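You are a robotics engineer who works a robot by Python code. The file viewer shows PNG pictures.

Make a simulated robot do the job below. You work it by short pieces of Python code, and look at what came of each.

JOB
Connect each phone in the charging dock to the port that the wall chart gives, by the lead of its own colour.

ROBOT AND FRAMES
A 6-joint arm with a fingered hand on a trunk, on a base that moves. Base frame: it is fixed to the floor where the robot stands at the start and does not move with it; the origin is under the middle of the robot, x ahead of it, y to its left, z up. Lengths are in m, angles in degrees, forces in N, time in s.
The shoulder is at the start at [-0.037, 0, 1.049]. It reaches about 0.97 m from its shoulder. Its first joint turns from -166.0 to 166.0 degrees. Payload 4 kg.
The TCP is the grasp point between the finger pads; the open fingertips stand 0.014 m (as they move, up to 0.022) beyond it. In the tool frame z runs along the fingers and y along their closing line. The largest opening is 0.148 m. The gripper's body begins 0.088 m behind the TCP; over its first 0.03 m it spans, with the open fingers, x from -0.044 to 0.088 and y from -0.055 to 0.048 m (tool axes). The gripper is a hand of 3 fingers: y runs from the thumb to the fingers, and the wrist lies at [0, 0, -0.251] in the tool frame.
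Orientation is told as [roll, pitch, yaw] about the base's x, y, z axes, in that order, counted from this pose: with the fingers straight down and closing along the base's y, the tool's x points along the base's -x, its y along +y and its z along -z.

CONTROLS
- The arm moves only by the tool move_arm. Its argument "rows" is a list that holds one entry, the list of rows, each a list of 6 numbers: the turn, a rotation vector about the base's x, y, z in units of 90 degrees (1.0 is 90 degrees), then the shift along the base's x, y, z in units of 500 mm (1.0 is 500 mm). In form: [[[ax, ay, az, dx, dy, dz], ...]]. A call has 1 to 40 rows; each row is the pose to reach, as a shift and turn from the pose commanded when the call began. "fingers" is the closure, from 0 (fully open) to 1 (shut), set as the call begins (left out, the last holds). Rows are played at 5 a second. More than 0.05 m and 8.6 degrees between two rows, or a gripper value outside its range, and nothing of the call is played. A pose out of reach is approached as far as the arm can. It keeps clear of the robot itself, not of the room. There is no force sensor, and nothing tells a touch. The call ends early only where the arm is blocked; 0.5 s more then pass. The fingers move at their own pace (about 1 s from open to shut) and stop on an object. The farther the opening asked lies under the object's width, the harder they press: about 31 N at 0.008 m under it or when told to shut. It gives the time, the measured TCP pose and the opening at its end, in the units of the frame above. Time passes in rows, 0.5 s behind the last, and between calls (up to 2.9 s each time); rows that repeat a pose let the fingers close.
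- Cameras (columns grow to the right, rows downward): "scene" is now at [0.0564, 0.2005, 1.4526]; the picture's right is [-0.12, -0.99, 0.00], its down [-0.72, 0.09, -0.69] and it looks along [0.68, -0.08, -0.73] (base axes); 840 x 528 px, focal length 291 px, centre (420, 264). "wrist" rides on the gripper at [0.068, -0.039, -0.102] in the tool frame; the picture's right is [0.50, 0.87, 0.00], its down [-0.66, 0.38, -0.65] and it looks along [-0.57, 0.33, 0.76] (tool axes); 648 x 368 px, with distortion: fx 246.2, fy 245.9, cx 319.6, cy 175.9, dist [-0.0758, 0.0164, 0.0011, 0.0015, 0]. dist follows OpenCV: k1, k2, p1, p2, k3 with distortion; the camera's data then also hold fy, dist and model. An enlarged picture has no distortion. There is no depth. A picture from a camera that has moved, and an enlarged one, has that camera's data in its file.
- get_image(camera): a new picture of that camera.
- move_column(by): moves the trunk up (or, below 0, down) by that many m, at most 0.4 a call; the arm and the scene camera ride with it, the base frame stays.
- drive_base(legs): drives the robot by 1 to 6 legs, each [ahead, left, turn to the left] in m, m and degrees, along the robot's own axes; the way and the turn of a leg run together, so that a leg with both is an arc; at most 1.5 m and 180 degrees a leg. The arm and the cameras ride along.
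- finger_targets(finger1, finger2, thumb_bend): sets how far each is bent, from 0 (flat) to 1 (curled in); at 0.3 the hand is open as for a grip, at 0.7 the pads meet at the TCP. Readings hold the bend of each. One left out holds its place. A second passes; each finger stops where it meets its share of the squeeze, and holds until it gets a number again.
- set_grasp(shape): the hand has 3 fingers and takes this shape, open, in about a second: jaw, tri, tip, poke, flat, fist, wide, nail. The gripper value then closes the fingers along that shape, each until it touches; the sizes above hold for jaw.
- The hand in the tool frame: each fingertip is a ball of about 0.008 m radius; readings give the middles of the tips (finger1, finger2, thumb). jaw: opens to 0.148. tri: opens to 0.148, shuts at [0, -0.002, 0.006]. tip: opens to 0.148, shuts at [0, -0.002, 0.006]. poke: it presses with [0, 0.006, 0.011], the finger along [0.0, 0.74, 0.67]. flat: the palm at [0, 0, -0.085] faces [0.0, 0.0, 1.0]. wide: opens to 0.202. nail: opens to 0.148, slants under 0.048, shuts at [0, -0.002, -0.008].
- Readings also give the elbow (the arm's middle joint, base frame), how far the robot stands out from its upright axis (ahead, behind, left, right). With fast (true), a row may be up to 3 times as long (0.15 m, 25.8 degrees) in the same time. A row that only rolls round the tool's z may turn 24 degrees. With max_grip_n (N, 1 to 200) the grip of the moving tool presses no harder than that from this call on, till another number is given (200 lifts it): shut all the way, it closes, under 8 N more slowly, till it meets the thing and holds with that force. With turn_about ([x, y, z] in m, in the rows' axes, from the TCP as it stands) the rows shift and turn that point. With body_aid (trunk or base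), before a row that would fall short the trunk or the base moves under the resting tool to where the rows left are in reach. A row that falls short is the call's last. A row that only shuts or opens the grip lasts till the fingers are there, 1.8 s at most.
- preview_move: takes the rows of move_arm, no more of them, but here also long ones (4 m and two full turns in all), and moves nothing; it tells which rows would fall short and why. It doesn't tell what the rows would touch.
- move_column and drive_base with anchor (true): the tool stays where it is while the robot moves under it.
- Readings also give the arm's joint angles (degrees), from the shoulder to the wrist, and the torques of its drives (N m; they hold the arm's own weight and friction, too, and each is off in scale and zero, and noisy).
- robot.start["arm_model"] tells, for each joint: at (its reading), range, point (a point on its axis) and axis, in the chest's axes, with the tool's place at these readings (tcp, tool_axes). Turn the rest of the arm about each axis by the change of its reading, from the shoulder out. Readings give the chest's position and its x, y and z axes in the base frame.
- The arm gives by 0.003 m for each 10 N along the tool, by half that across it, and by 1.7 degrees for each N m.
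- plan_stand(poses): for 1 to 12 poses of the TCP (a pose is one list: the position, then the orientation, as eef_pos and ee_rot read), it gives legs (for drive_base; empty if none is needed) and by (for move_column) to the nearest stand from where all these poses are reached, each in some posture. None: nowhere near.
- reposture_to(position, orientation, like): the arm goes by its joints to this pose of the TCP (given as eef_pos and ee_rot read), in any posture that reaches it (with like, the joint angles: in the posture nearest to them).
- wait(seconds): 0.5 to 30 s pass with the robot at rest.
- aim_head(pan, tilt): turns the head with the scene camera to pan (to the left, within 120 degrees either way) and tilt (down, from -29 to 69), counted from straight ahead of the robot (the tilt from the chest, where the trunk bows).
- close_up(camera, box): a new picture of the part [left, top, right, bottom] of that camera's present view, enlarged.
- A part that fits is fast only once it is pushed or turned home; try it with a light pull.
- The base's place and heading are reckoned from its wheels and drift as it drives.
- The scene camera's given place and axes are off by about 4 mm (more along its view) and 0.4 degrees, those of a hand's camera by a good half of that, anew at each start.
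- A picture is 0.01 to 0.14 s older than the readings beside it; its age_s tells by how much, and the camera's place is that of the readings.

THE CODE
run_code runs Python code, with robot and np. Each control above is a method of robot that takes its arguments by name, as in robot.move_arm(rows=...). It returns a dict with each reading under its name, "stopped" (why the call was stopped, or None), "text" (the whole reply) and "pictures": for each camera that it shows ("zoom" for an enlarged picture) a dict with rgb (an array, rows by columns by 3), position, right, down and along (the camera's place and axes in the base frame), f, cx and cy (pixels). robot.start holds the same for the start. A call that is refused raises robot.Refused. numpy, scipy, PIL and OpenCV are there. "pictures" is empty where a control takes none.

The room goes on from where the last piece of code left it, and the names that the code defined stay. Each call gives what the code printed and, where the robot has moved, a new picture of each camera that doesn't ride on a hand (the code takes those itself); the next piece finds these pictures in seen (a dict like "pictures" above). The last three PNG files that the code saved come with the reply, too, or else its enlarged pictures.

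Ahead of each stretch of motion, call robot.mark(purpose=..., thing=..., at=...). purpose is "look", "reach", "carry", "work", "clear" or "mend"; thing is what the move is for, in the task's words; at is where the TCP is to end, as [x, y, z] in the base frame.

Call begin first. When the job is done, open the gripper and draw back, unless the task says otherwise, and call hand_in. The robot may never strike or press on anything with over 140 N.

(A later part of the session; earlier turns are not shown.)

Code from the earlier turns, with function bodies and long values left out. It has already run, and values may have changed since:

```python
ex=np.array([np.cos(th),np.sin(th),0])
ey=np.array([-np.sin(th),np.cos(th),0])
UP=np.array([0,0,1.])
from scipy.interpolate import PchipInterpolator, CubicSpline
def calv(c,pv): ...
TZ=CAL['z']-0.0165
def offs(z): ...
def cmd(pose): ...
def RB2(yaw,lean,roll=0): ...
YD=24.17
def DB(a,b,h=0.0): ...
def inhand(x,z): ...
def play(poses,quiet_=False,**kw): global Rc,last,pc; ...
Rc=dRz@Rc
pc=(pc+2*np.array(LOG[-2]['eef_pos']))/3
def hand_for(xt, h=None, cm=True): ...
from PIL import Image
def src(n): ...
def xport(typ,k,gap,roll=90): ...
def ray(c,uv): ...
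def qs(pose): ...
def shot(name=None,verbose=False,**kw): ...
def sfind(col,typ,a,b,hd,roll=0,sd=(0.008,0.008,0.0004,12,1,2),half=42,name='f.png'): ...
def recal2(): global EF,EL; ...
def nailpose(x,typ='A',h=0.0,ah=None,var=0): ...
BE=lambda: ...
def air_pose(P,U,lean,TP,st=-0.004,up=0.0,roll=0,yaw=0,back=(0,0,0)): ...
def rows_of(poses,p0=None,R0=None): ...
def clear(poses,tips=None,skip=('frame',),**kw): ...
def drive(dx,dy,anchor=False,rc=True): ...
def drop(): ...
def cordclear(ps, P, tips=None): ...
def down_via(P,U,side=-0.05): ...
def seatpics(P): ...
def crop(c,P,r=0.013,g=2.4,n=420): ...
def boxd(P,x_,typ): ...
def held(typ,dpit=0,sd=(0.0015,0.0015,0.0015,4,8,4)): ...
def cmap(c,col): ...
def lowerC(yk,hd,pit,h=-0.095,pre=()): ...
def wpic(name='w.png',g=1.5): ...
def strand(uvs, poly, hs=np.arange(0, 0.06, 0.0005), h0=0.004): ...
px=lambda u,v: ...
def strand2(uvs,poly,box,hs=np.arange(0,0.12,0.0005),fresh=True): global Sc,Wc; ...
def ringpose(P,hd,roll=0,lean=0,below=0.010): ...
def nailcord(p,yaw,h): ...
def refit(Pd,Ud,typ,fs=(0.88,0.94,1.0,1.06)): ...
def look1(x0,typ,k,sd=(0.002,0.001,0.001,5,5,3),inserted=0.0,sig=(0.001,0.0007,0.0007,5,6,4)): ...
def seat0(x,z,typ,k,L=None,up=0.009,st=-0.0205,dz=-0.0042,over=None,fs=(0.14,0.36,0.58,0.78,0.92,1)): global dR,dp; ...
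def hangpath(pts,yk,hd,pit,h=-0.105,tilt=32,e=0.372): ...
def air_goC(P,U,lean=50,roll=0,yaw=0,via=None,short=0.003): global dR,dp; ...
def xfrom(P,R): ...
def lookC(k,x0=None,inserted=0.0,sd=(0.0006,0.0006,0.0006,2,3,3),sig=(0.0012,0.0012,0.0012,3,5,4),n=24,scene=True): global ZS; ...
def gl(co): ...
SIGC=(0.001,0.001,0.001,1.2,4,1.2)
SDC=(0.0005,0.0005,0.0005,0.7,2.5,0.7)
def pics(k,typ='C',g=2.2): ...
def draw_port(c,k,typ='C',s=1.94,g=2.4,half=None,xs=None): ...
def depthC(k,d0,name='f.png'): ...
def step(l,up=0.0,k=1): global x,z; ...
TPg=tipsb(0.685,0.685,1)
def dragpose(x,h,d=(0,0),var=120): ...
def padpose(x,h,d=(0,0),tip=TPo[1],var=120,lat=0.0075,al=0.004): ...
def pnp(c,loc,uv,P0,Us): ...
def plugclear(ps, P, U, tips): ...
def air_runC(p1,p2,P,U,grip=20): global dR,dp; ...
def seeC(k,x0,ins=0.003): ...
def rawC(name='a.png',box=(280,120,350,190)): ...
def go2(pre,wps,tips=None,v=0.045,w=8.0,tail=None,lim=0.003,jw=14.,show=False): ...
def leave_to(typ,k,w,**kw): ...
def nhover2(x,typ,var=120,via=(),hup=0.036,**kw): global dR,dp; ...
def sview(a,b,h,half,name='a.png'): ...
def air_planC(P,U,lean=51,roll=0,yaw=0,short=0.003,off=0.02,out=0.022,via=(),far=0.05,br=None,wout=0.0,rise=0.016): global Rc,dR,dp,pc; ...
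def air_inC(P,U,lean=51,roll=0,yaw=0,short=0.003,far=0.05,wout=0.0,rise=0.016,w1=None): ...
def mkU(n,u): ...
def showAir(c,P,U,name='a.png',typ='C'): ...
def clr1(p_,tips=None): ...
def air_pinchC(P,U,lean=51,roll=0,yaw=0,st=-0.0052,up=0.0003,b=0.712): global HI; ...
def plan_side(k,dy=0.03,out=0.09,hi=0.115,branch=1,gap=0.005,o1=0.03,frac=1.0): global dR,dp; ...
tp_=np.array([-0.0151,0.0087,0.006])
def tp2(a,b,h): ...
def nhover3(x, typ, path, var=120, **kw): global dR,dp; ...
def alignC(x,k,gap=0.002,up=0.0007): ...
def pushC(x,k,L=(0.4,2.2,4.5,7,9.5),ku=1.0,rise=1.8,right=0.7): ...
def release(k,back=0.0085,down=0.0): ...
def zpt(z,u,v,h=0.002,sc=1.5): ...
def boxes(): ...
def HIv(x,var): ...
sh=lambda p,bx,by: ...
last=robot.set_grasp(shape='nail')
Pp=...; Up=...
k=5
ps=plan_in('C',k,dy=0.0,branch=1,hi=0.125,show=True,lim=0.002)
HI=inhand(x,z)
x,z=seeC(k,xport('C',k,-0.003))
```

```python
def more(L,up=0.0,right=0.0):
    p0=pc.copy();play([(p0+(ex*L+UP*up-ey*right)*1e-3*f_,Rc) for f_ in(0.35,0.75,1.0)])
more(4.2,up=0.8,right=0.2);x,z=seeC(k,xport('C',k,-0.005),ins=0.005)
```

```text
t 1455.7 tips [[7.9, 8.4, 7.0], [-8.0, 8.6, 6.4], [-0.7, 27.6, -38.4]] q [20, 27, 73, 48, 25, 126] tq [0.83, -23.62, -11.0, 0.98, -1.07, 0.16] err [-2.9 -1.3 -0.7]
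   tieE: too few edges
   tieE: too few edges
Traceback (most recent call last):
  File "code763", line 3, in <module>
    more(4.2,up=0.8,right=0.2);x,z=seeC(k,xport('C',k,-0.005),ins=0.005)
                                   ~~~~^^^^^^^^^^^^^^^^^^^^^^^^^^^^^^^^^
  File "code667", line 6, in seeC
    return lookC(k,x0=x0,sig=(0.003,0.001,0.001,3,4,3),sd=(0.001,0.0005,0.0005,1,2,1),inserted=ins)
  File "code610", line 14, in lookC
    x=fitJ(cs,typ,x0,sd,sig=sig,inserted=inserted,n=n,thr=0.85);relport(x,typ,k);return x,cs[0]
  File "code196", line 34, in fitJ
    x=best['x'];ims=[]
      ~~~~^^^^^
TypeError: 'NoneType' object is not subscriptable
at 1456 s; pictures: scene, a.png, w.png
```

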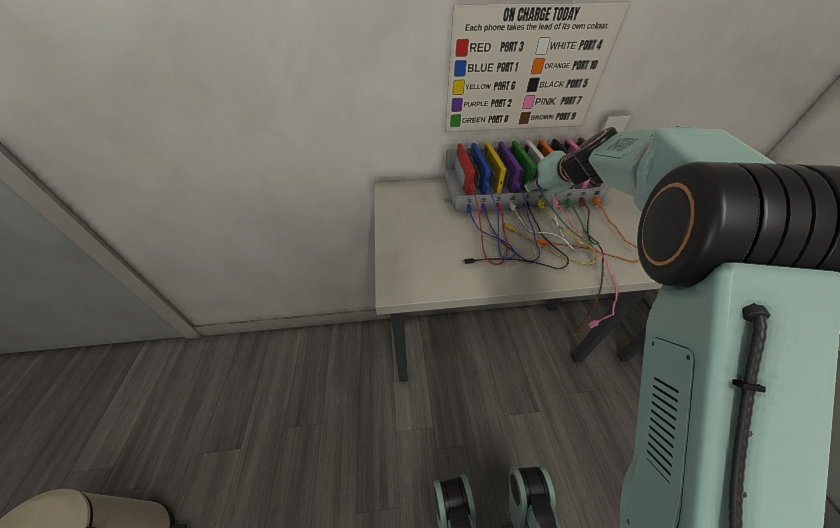

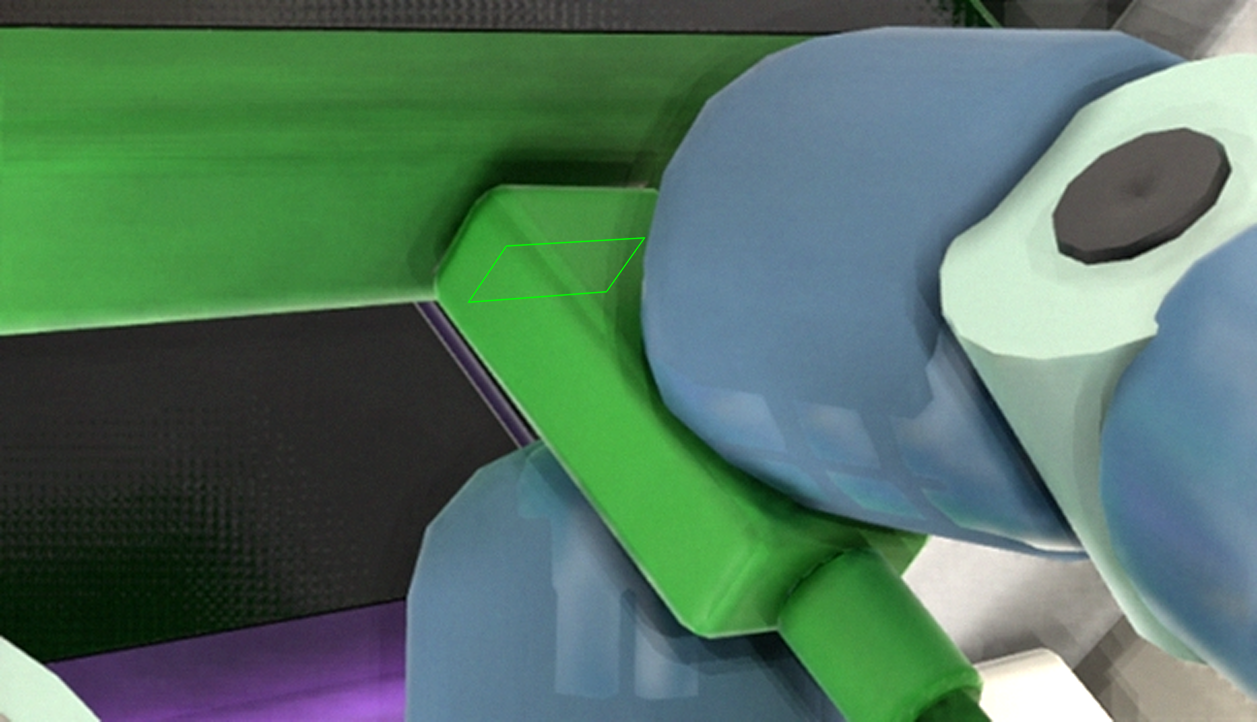

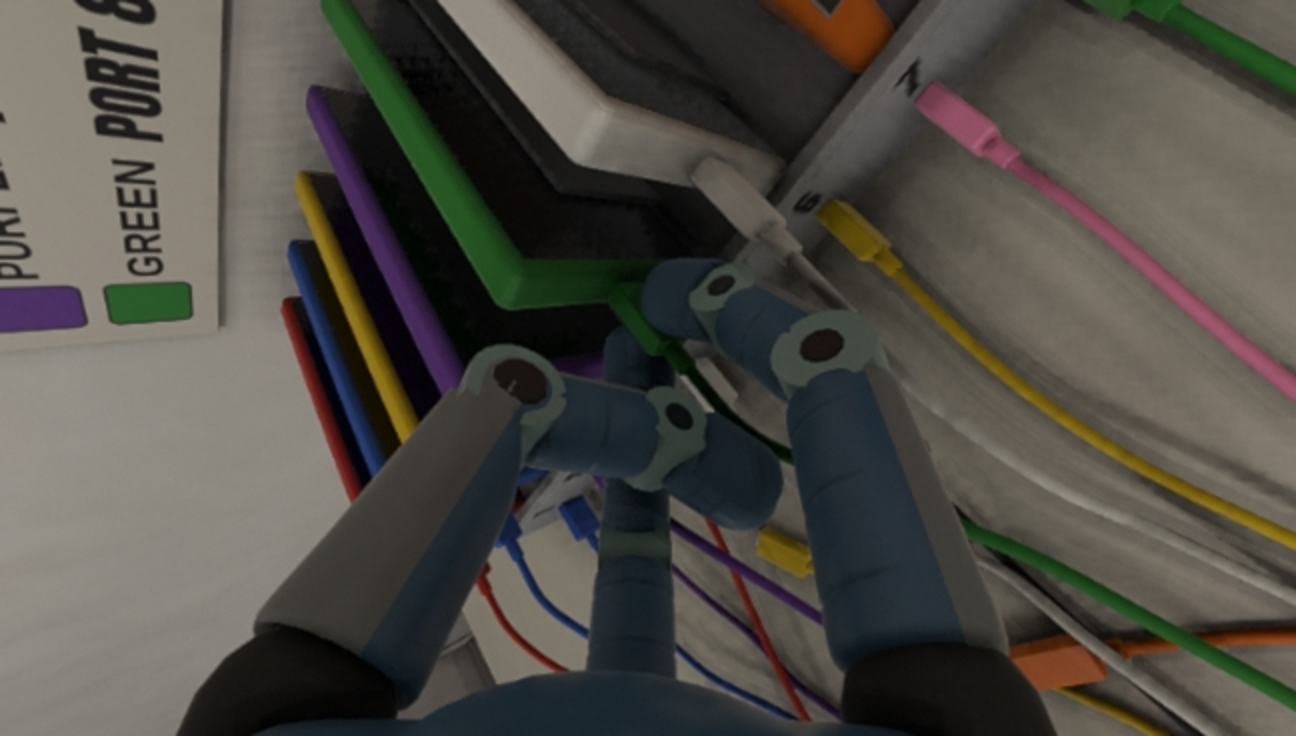

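```python
more(3.2,up=0.5,right=0.2);rawC();print(last['joint torques'])
```

```text
t 1456.4 tips [[7.8, 8.5, 7.0], [-8.7, 9.1, 7.1], [-0.7, 27.6, -38.4]] q [20, 27, 72, 47, 26, 127] tq [0.56, -25.34, -12.06, 1.27, -1.36, 0.14] err [-5.9 -1.8 -0.3]
[0.56, -25.34, -0.77, -12.06, 1.27, -1.36, 0.14]
at 1456 s; pictures: scene, a.png
```

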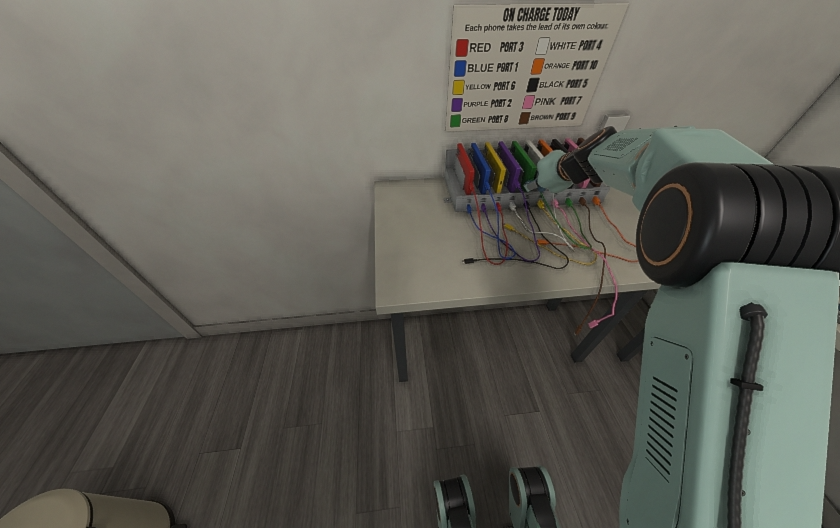

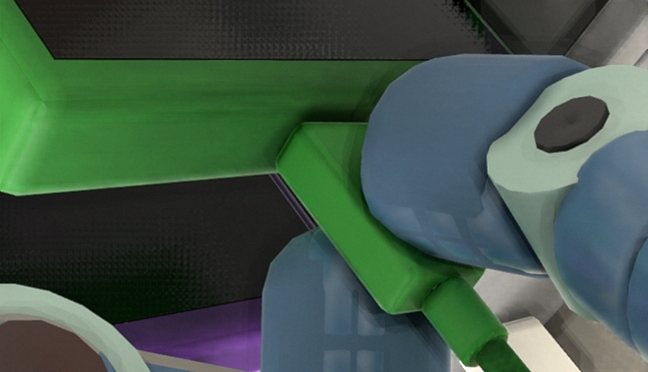

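```python
release(k,back=0.009,down=0.003);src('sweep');z=sview(0.56,-0.16,0.01,95)
```

```text
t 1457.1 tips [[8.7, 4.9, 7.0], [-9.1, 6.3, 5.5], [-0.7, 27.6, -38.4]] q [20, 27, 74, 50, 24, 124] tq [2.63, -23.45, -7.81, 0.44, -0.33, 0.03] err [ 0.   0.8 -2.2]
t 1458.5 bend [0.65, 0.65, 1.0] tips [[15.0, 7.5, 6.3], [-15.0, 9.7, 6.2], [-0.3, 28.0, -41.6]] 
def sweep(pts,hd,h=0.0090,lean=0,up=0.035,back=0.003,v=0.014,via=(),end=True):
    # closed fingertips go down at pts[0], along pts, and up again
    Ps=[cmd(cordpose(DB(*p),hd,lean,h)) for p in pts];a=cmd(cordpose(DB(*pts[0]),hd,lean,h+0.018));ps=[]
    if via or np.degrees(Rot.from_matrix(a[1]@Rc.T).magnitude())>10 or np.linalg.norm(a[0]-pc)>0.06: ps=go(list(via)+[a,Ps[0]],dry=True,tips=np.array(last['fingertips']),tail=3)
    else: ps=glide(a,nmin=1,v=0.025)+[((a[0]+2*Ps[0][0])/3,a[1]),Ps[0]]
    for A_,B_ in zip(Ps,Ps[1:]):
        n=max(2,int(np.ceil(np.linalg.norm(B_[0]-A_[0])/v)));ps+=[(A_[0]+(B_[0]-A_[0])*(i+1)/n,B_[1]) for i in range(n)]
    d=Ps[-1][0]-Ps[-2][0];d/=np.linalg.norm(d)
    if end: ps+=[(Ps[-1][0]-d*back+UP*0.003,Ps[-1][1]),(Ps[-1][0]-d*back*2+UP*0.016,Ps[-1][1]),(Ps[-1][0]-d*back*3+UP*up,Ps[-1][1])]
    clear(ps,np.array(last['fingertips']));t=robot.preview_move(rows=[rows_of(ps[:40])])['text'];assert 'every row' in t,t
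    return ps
at 1458 s; pictures: scene, b.png, a.png
```

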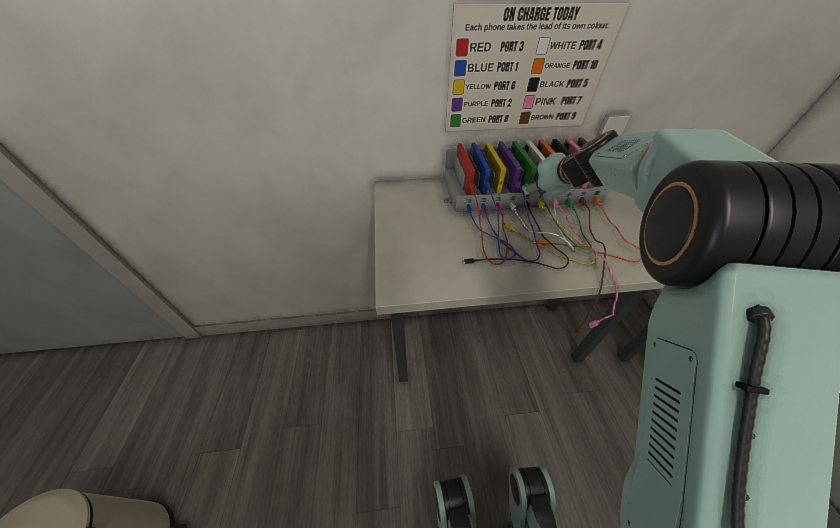

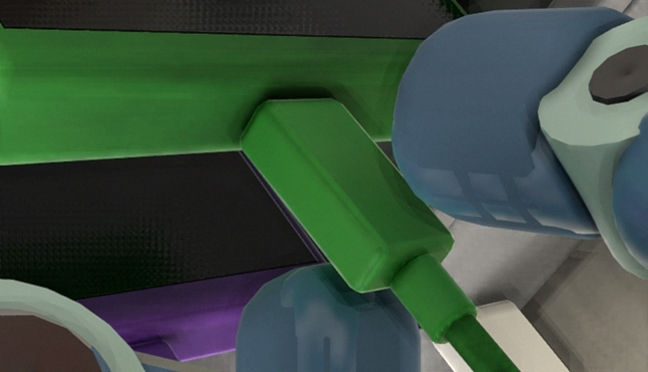

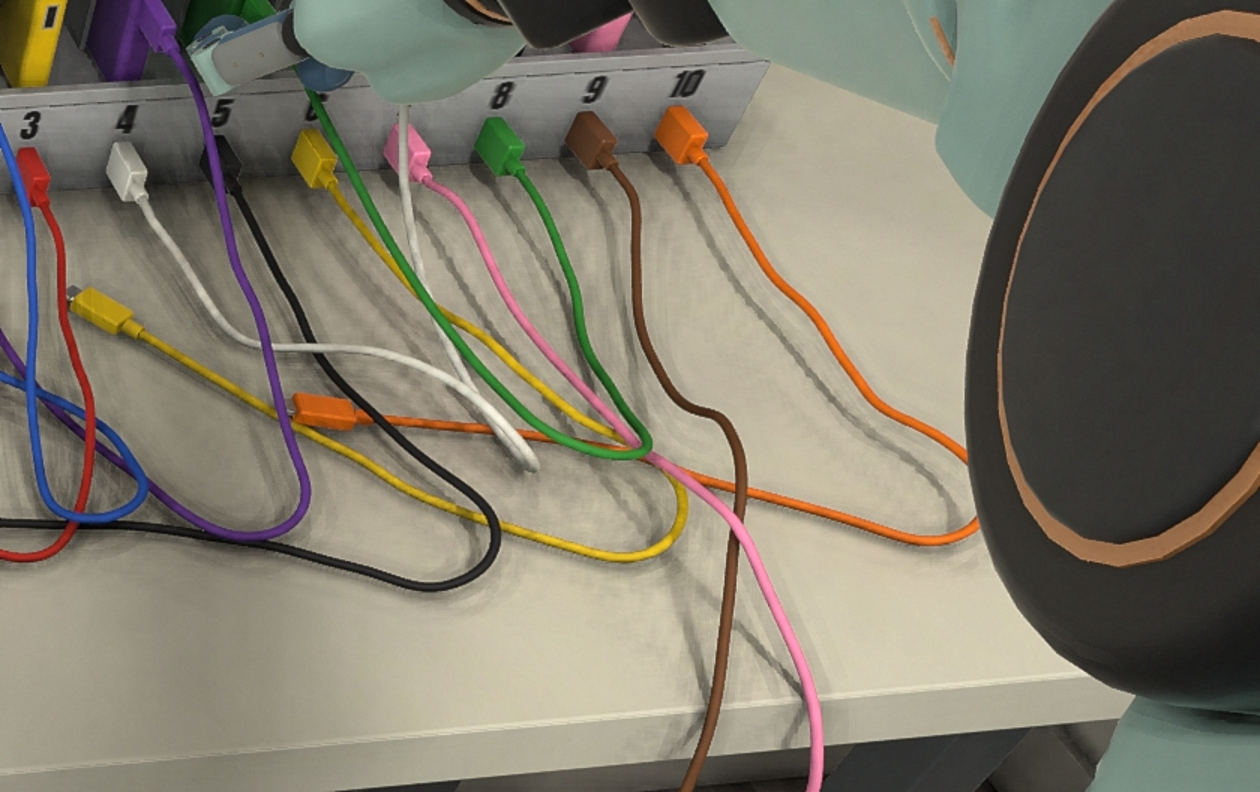

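```python
dp,dR=np.array([0,0,0.0003]),np.eye(3);Rk=RB2(YD+160,0,0)
p=tp2(0.510-0.092,-0.232+0.177,0.08)
ps=leave_to('C',5,[DB(0.58,-0.055,0.135),p],lim=0.0015,show=True)
robot.mark(purpose='clear',thing='green lead, phone plug',at=p[0].tolist());play(ps)
CUR='orange'
robot.mark(purpose='reach',thing='orange lead, fold of its cord',at=tp2(0.51,-0.232,0.0112)[0].tolist())
drive(0.092,-0.177);recal2()
W,pv=shot(verbose=False);Wc=calv(W,pv);Image.fromarray(W['rgb']).resize((1296,736),Image.BICUBIC).save('w.png')
z=sview(0.55,-0.18,0.01,110)
```

```text
rows 22 way [[21, 21, 80, 51, 25, 122], [23, 7, 93, 6, 67, -4]] J2min 5 J3 80 93 |J5|min 25
clearance {'C6': (10.2, 'F1d', 0), 'C6r': (4.4, 'F1m', 0), 'C5': (3.2, 'F2tip', 0), 'C5r': (2.5, 'F2tip', 0), 'C4r': (8.7, 'F2m', 0)}
[679. -56. 122.] [ 0.76  0.01 -0.64] [ 21.  21.  80.  50.  26. 119.]
[654. -54. 132.] [ 0.73  0.03 -0.68] [ 23.  17.  82.  46.  30. 107.]
[629. -52. 138.] [ 0.69  0.04 -0.72] [23. 15. 84. 42. 34. 95.]
[603. -49. 142.] [ 0.64  0.05 -0.77] [24. 12. 86. 37. 38. 83.]
[577. -47. 142.] [ 0.58  0.05 -0.81] [25. 10. 87. 33. 42. 71.]
[550. -45. 139.] [ 0.51  0.05 -0.86] [25.  8. 89. 28. 46. 59.]
[523. -43. 134.] [ 0.44  0.05 -0.9 ] [25.  7. 90. 24. 50. 47.]
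[497. -42. 127.] [ 0.35  0.04 -0.94] [25.  6. 91. 20. 54. 35.]
[471. -41. 117.] [ 0.25  0.03 -0.97] [25.  5. 92. 15. 58. 23.]
[445. -39. 105.] [ 0.15  0.02 -0.99] [24.  6. 92. 11. 62. 11.]
[421. -38.  90.] [ 0.03  0.   -1.  ] [23.  6. 93.  7. 66. -1.]
t 1464.0 tips [[14.4, 8.9, 5.8], [-15.0, 9.7, 6.2], [-0.3, 28.4, -38.1]] q [23, 7, 94, 6, 67, -4] tq [1.94, -16.27, -7.98, 0.1, 0.1, 0.11] err [-0.8  0.1 -0.6]
t 1466.3 None base [0.0823, -0.0167, 27.5] q [23, 7, 93, 6, 67, -4]
base at 0.065 -0.053
n 5 d ex mm 0.18 d ey mm 1.25 yaw deg 0.216 sd [0.4109 0.2285]
recal n 5 YD 27.559 D0 0.724 L0 0.1138
no ports in view
at 1466 s; pictures: scene, w.png, a.png
```

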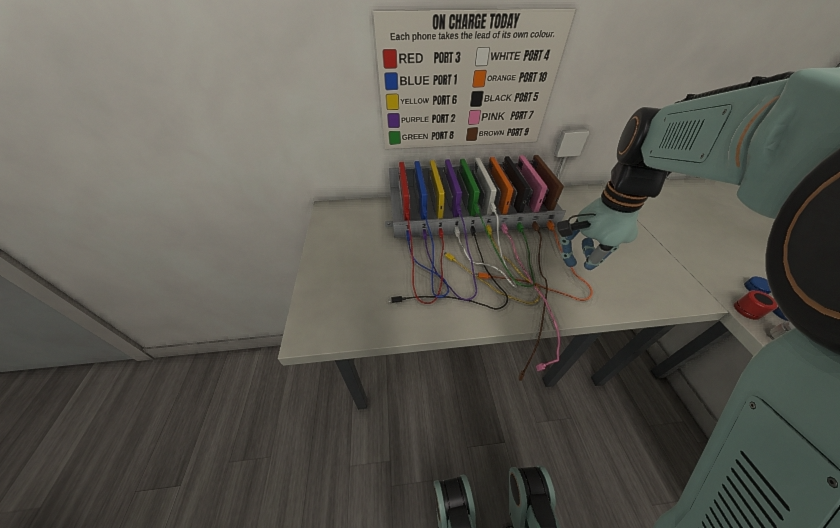

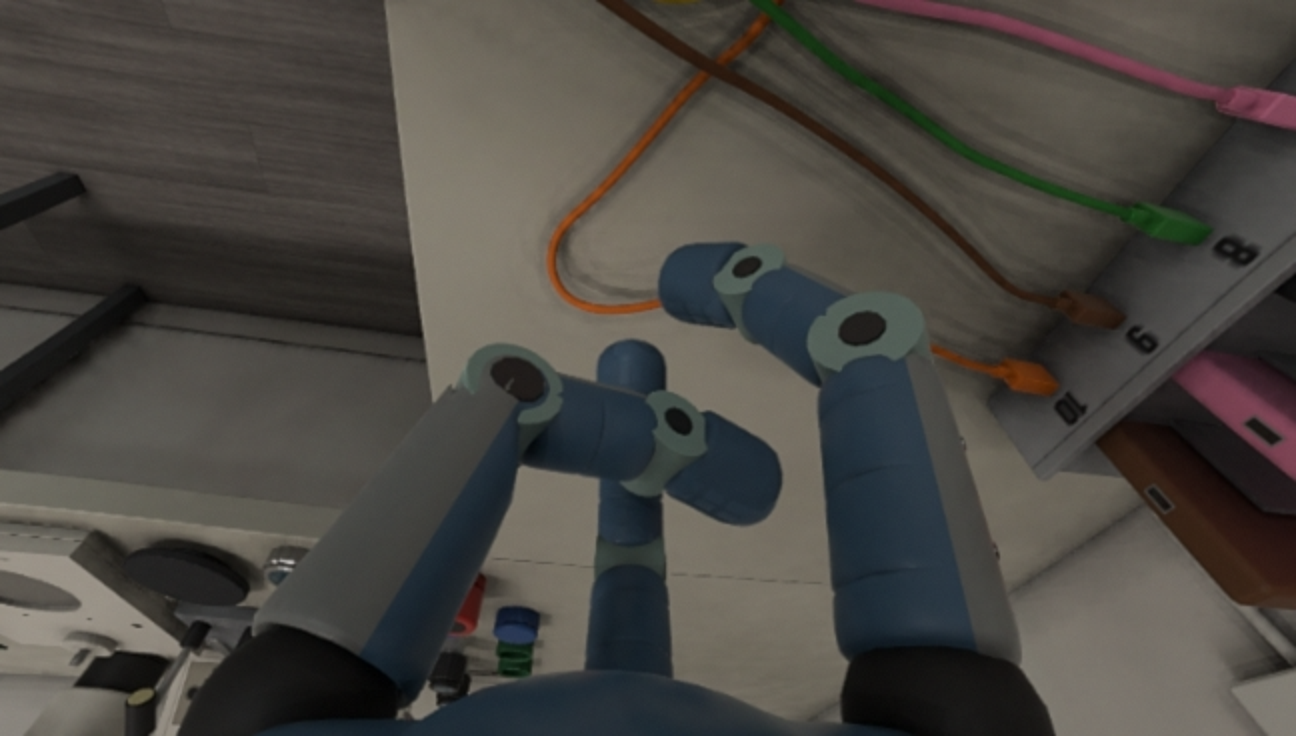

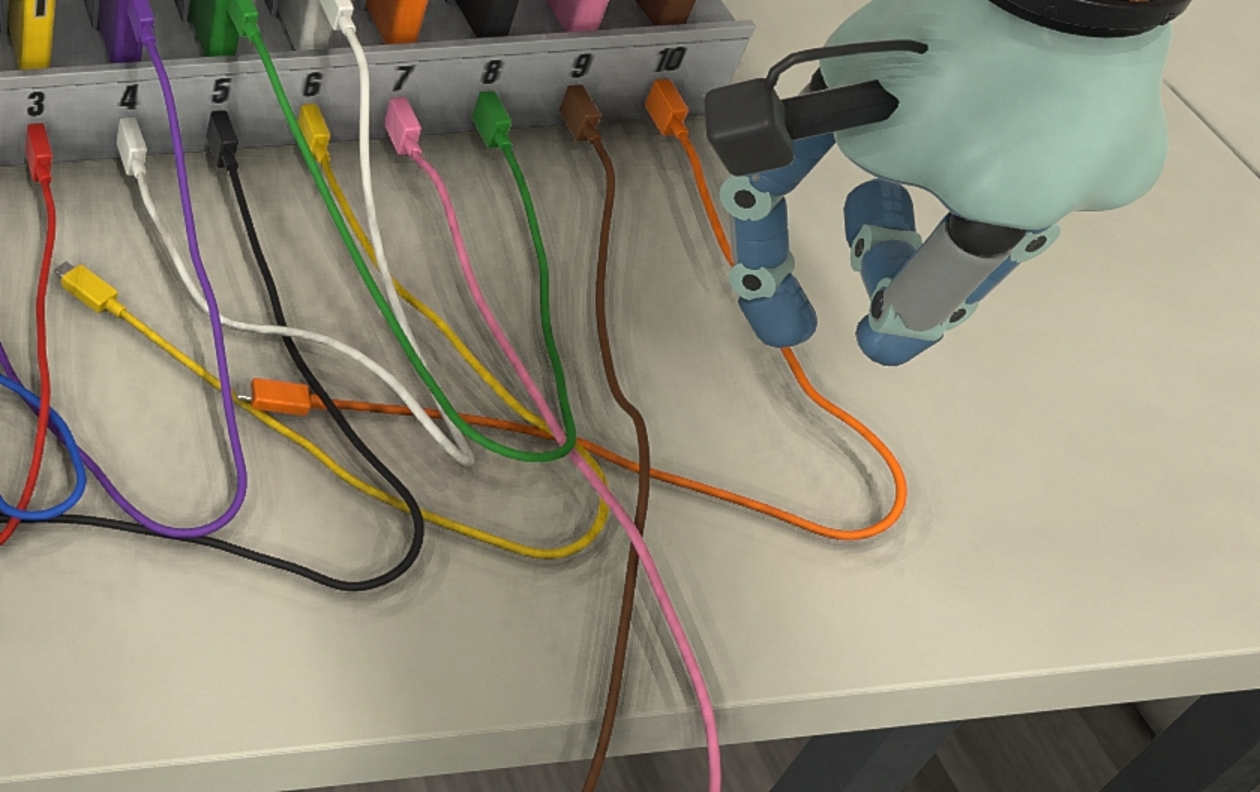

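```python
def tri_cord(cA,ptsA,cB,ptsB,n=200):
    B=np.array(ptsB,float);s=np.r_[0,np.cumsum(np.linalg.norm(np.diff(B,axis=0),axis=1))];Bi=PchipInterpolator(s,B)(np.linspace(0,s[-1],n));RB=[ray(cB,b) for b in Bi];out=[]
    for a in ptsA:
        o1,d1=ray(cA,a);R=[]
        for o2,d2 in RB:
            t=np.linalg.lstsq(np.c_[d1,-d2],o2-o1,rcond=None)[0];P1,P2=o1+d1*t[0],o2+d2*t[1];h=(P1[2]+P2[2])/2-TZ
            if -0.004<h<0.06: R.append((np.linalg.norm(P1-P2),(P1+P2)/2))
        e,P=min(R,key=lambda r:r[0]) if R else (9,o1);out.append(np.r_[BE()@(P-[0,0,TZ])*1e3,e*1e3])
    return np.array(out)
A_=np.array([(700,485),(760,510),(810,528),(845,537),(880,527),(901,495),(888,455),(850,418),(815,395)])/1.5
B_=np.array([(740,50),(700,80),(650,135),(600,190),(565,222),(552,258),(562,290),(590,308),(620,311),(660,303)])/2
print(np.round(tri_cord(z,A_,Wc,B_),1))
A_=np.array([(603,300),(617,385),(635,415),(645,470),(640,530)])/1.5
B_=np.array([(600,0),(660,35),(720,72),(800,118),(880,172),(940,222),(1000,280)])/2
print(np.round(tri_cord(z,A_,Wc,B_),1))
print([np.round(BE()@(pc+Rc@np.array(t)-[0,0,TZ])*1e3).tolist() for t in last['fingertips']],offs(Wc)[0]*1e3)
```

```text
[[ 509.1 -192.5    3.7    0.1]
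 [ 497.6 -212.3    0.3    0. ]
 [ 486.1 -225.6    2.4    0.1]
 [ 480.5 -236.4    2.8    0.3]
 [ 479.2 -246.5    9.2    0.1]
 [ 485.4 -253.3   19.4    0. ]
 [ 488.4 -240.2   40.8    0. ]
 [ 523.2 -253.5   18.6    0. ]
 [ 521.7 -235.2   37.6    7.6]]
[[ 606.  -193.     5.6    0.1]
 [ 551.9 -173.6   15.3    0.1]
 [ 524.1 -164.1   30.9    0. ]
 [ 495.7 -154.6   35.     0. ]
 [ 486.2 -155.    12.2    2.4]]
[[521.0, -208.0, 79.0], [511.0, -236.0, 79.0], [534.0, -229.0, 123.0]] [ 0.3994 -1.0853  0.1024]
at 1466 s; pictures: none, as the robot has not moved
```

```python
dp=np.array([0.0004,-0.0011,0.0003]);H=0.0106
def tpy(a,b,h,yaw):
    R=RB2(YD+yaw,0,0);return cmd((DB(a,b,h)-R@tp_,R))
ps=[tpy(0.509,-0.233,0.068,156),tpy(0.508,-0.232,0.048,151),tpy(0.507,-0.231,0.028,148),tpy(0.506,-0.232,0.015,148),tpy(0.503,-0.238,H,149),tpy(0.497,-0.250,H,152),tpy(0.493,-0.266,H,157)]
for th in np.arange(6,31.1,5): ps.append(tpy(0.713-0.221*np.cos(np.radians(th)),-0.262-0.221*np.sin(np.radians(th)),H,158+th*1.15))
clear(ps,np.array(last['fingertips']));print(robot.preview_move(rows=[rows_of(ps)])['text'][:60])
robot.mark(purpose='work',thing='orange lead (draw its phone plug out from under the other cords)',at=ps[-1][0].tolist());play(ps)
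W=robot.get_image(camera='wrist')['pictures']['wrist'];Image.fromarray(W['rgb']).resize((1296,736),Image.BICUBIC).save('w.png')
z=sview(0.55,-0.22,0.01,120)
```

```text
clearance {'table': (2.7, 'F2tip', 4)}
every row is in reach
fingertips at the last pose, as now be
t 1469.3 tips [[14.4, 8.9, 5.8], [-15.0, 9.7, 6.2], [-0.3, 28.4, -38.1]] q [37, 22, 83, 9, 64, -54] tq [3.23, -20.8, -6.68, -0.11, 0.04, 0.13] err [1.2 0.8 0.8]
at 1469 s; pictures: scene, w.png, a.png
```

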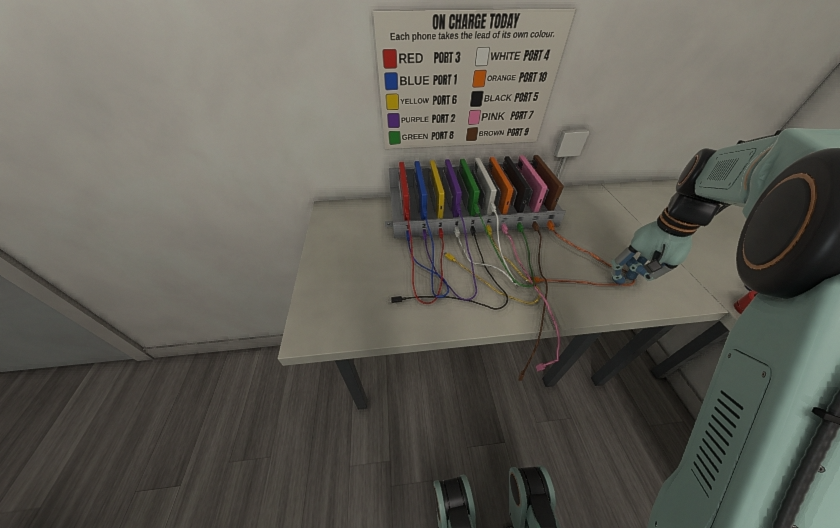

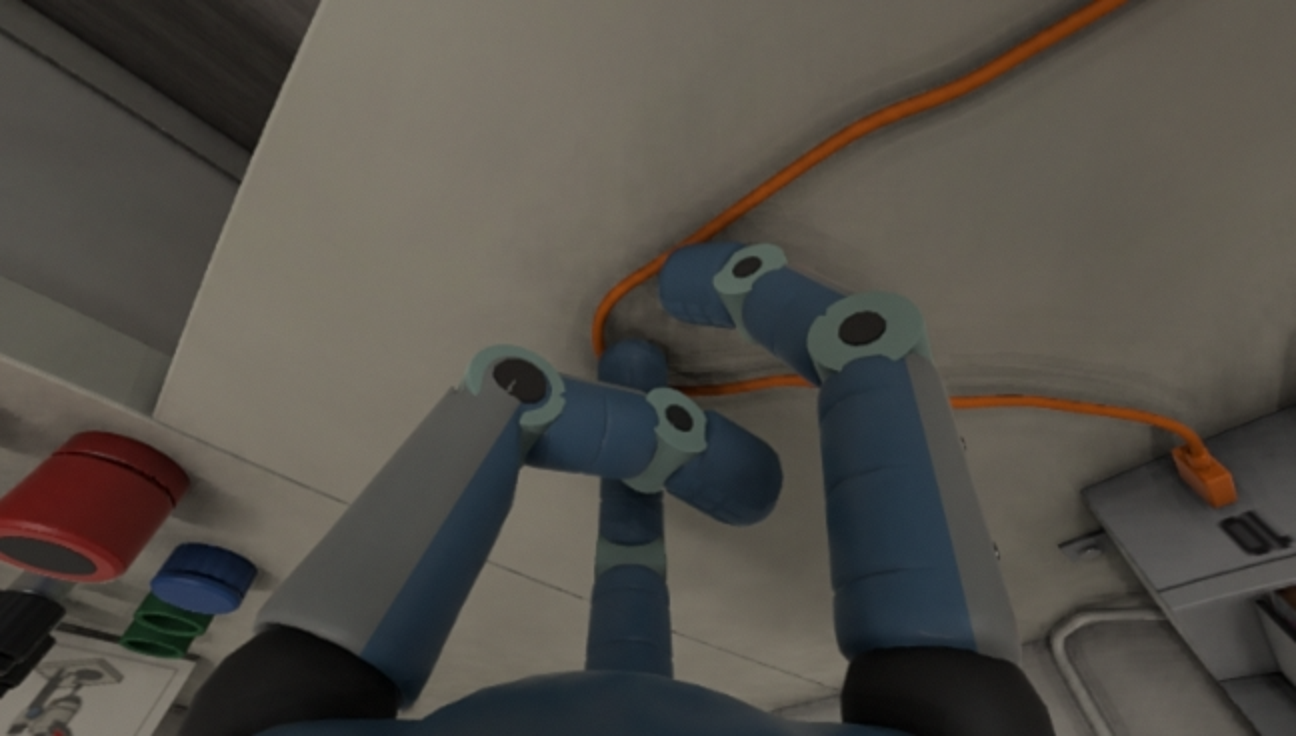

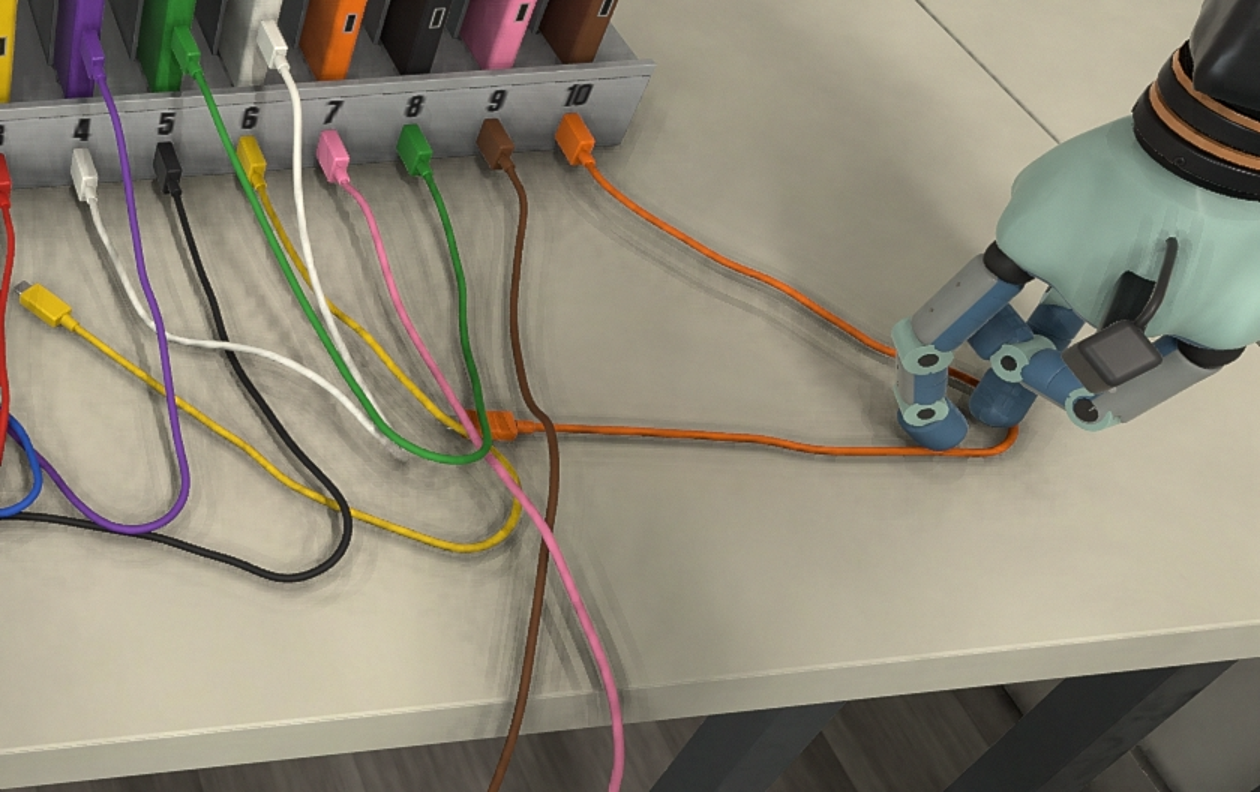

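```python
ps=[]
for th,yw in zip((37,42,48,54,60,65,68),(196,201,207,213,218,221,222)): ps.append(tpy(0.688-0.198*np.cos(np.radians(th)),-0.262-0.198*np.sin(np.radians(th)),H,yw))
a,b=0.688-0.198*np.cos(np.radians(68)),-0.262-0.198*np.sin(np.radians(68));print(a,b)
ps+=[tpy(a-0.002,b+0.005,H+0.002,222),tpy(a-0.004,b+0.009,0.024,222),tpy(a-0.012,b+0.016,0.045,222)]
clear(ps,np.array(last['fingertips']));t=robot.preview_move(rows=[rows_of(ps)])['text'];print(t[:60]);assert 'every row' in t
robot.mark(purpose='work',thing='orange lead (draw its phone plug out from under the other cords)',at=ps[6][0].tolist());play(ps)
W=robot.get_image(camera='wrist')['pictures']['wrist'];Image.fromarray(W['rgb']).resize((1296,736),Image.BICUBIC).save('w.png')
z=sview(0.56,-0.28,0.01,120)
```

```text
0.6138278945036494 -0.44558240320422393
clearance {'table': (2.7, 'F2tip', 0)}
every row is in reach
fingertips at the last pose, as now be
t 1471.8 tips [[14.4, 8.9, 5.8], [-15.0, 9.7, 6.2], [-0.3, 28.4, -38.1]] q [38, 39, 47, 8, 83, -80] tq [4.09, -25.18, -7.88, 0.08, 0.12, 0.15] err [1.1 0.6 0.5]
at 1472 s; pictures: scene, w.png, a.png
```

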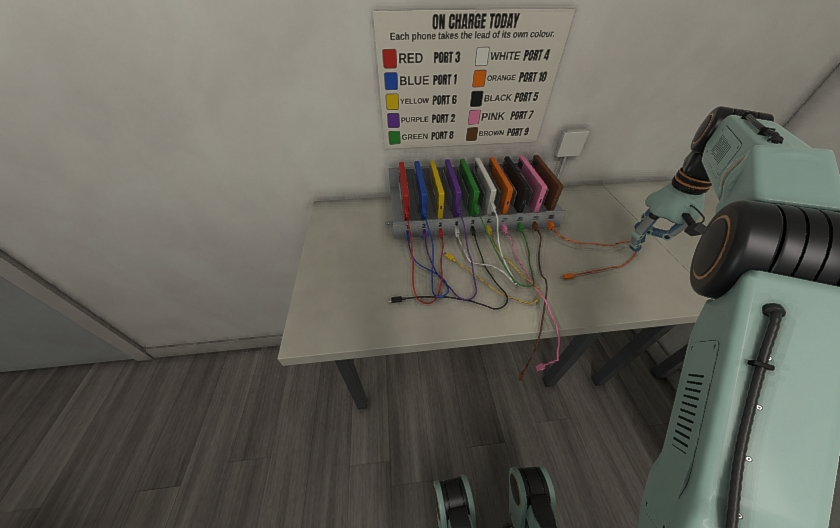

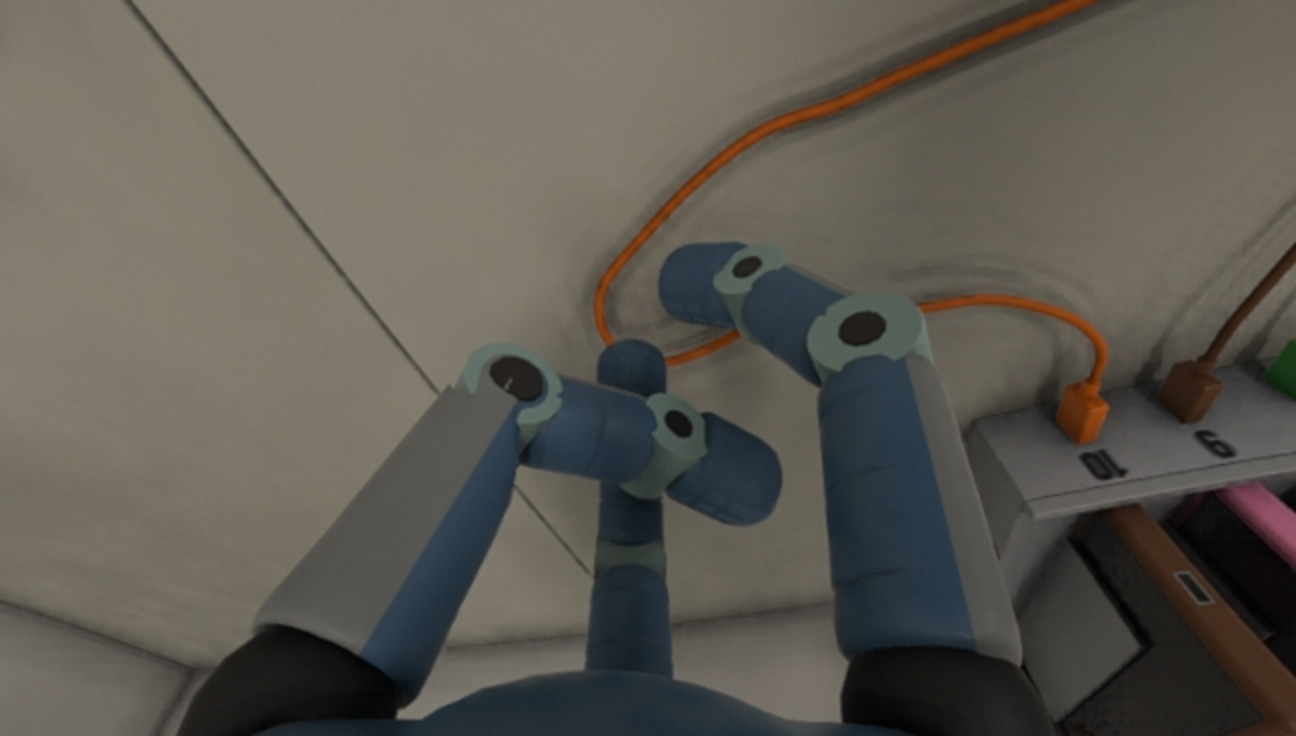

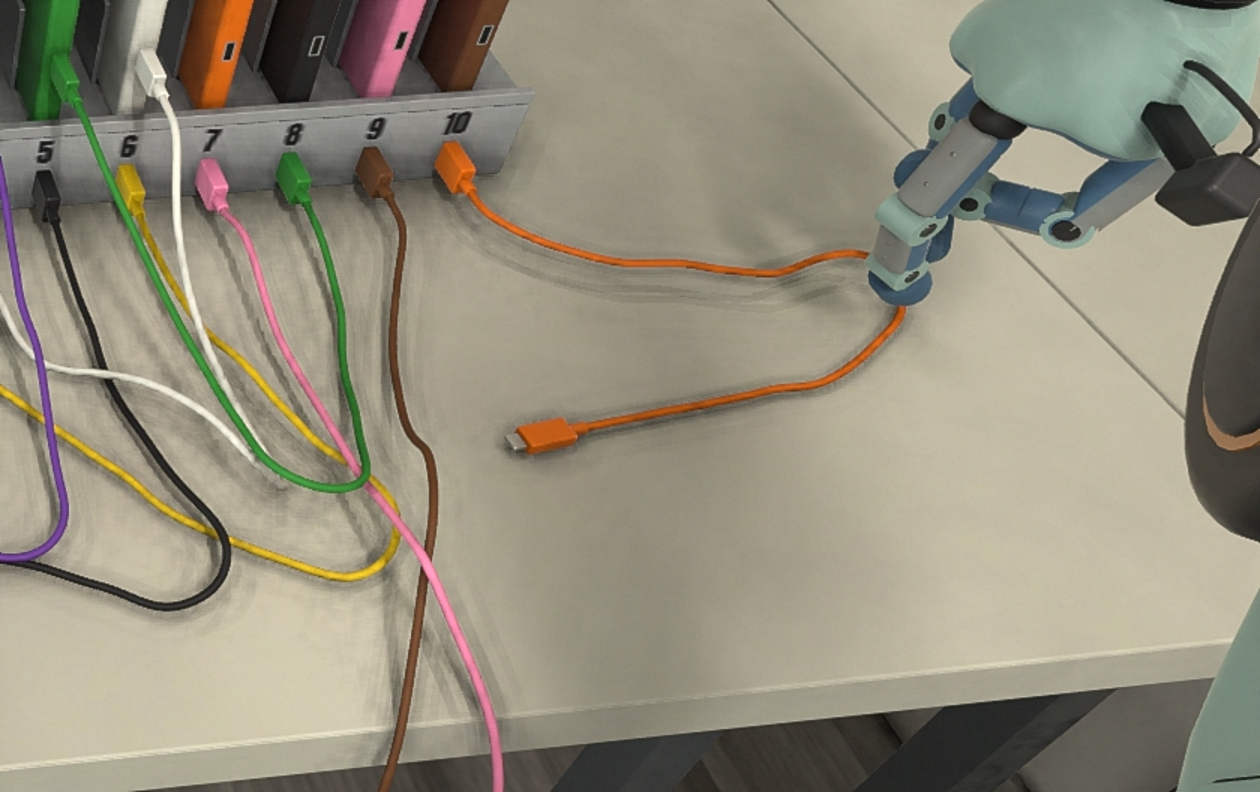

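```python
xc=sfind('orange','C',0.541,-0.229,98,sd=(0.008,0.008,0.0004,10,1,2))
HIg=HI
b0=np.r_[last['robot x, y, heading'][:2],0];bx0,by0=b0@ex,b0@ey
shf=lambda p,bx,by:(p[0]-ex*(bx-bx0)-ey*(by-by0),p[1])
z=sview(0.39,-0.12,-0.10,45)
for by in(0.05,0.075,0.10):
    print(by,'pick',qs(shf(nailpose(xc,'C',h=0.04,var=120),-0.03,by)))
    for kk in(7,9,10): print('   ph',kk,qs(shf(hand_for(xport('C',kk,-0.016),HIg),-0.03,by)))
    print('   pink',qs(shf(air_pose(Pp,Up,52,TPg),-0.03,by)))
```

```text
fit C [0.5956 0.0423 0.8021] [125.5   0.5   2.8] inl 89/125 sc 50 sd [0.32 0.12 0.3 ] [0.4 0.5 1.2] | others [(50, 3), (48, 3)]
orange C [ 547.6 -238.     2.9   98.     0.5    2.8]
0.05 pick [[28, 38, 48, 6, 82, -66]]
   ph 7 [[20, 29, 71, -132, -26, -54], [20, 29, 71, 48, 26, 126]]
   ph 9 [[28, 35, 60, -130, -34, -58], [28, 35, 60, 50, 34, 122]]
   ph 10 [[31, 40, 53, -130, -39, -57], [31, 40, 53, 50, 39, 123]]
   pink [[43, 29, 132, 117, 52, -149], [43, 29, 132, -63, -52, 31]]
0.075 pick [[30, 41, 42, 7, 84, -68]]
   ph 7 [[23, 30, 68, -130, -28, -56], [23, 30, 68, 50, 28, 124]]
   ph 9 [[30, 38, 56, -130, -37, -57], [30, 38, 56, 50, 37, 123]]
   ph 10 [[33, 43, 47, -131, -42, -56], [33, 43, 47, 49, 42, 124]]
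   pink [[45, 30, 129, 113, 52, -146], [45, 30, 129, -67, -52, 34]]
0.1 pick [[32, 46, 35, 7, 88, -69]]
   ph 7 [[25, 32, 65, -130, -31, -57], [25, 32, 65, 50, 31, 123]]
   ph 9 [[32, 41, 51, -131, -40, -57], [32, 41, 51, 49, 40, 123]]
   ph 10 [[35, 47, 39, -133, -46, -54], [35, 47, 39, 47, 46, 126]]
   pink [[48, 32, 125, 109, 53, -144], [48, 32, 125, -71, -53, 36]]
at 1472 s; pictures: f.png, a.png
```

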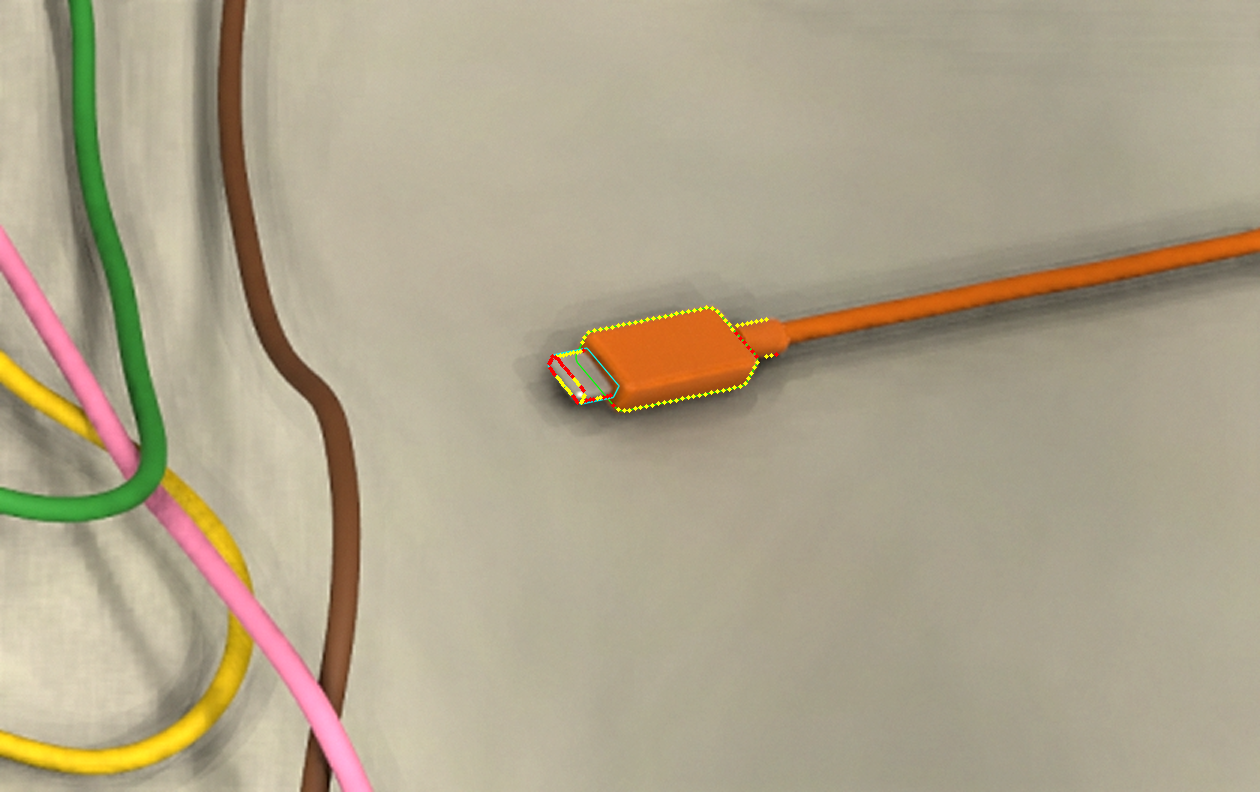

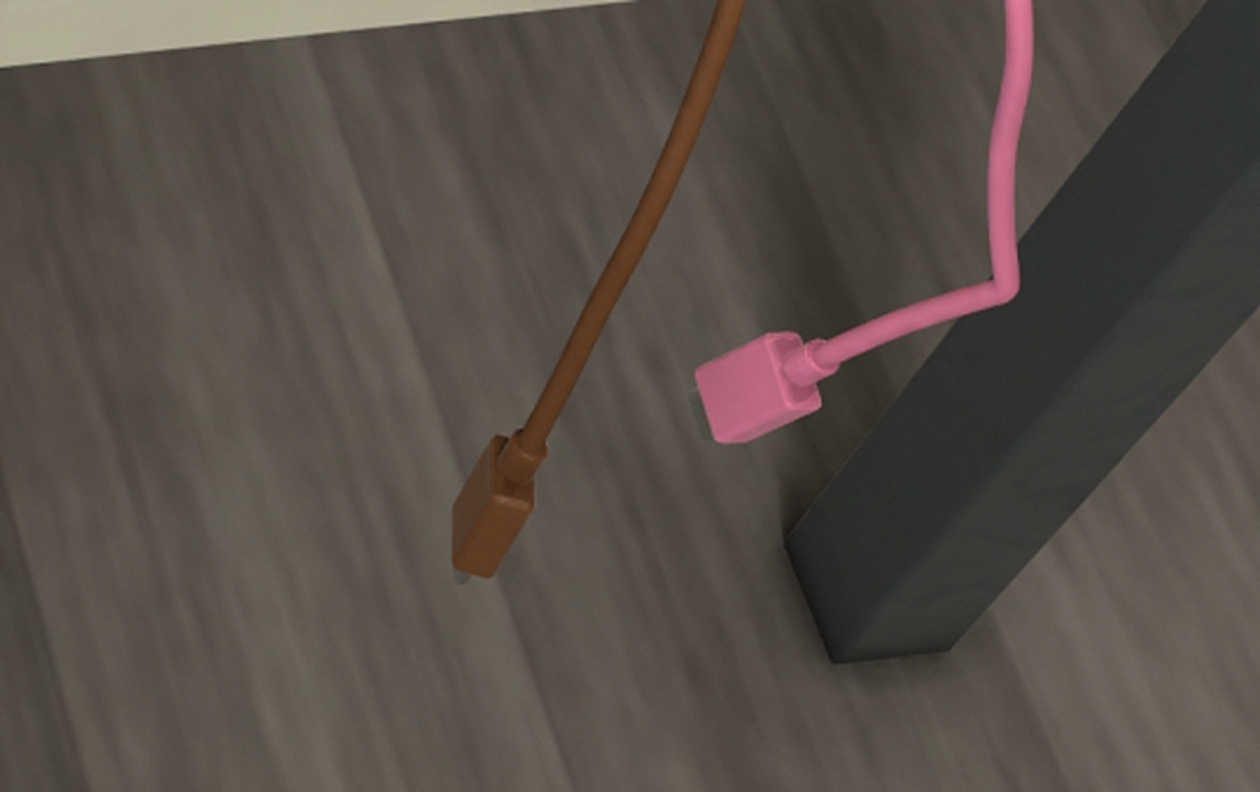

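```python
robot.mark(purpose='reach',thing='orange lead, phone plug',at=nailpose(xc,'C',h=0,var=120)[0].tolist())
drive(-0.03-bx0,0.075-by0);recal2();last=robot.set_grasp(shape='nail')
print(np.round(BE()@(pc-[0,0,TZ])*1e3))
xc=sfind('orange','C',0.5476,-0.238,98,sd=(0.005,0.005,0.0004,5,1,2),name='b.png')
W=robot.get_image(camera='wrist')['pictures']['wrist'];Image.fromarray(W['rgb']).resize((1296,736),Image.BICUBIC).save('w.png')
```

```text
t 1473.7 None base [-0.0597, 0.0511, 27.8] q [38, 39, 47, 8, 83, -80]
base at -0.029 0.073
n 5 d ex mm 0.51 d ey mm 0.79 yaw deg 0.064 sd [0.164  0.2437]
recal n 5 YD 27.623 D0 0.7243 L0 0.1138
[ 490. -297.   52.]
fit C [0.5956 0.0433 0.8021] [125.7   0.6   1.9] inl 86/118 sc 48 sd [0.4  0.16 0.3 ] [0.5 0.4 1.1] | others [(48, 2), (47, 2)]
orange C [ 547.8 -237.7    2.9   98.1    0.6    1.9]
at 1475 s; pictures: scene, b.png, w.png
```

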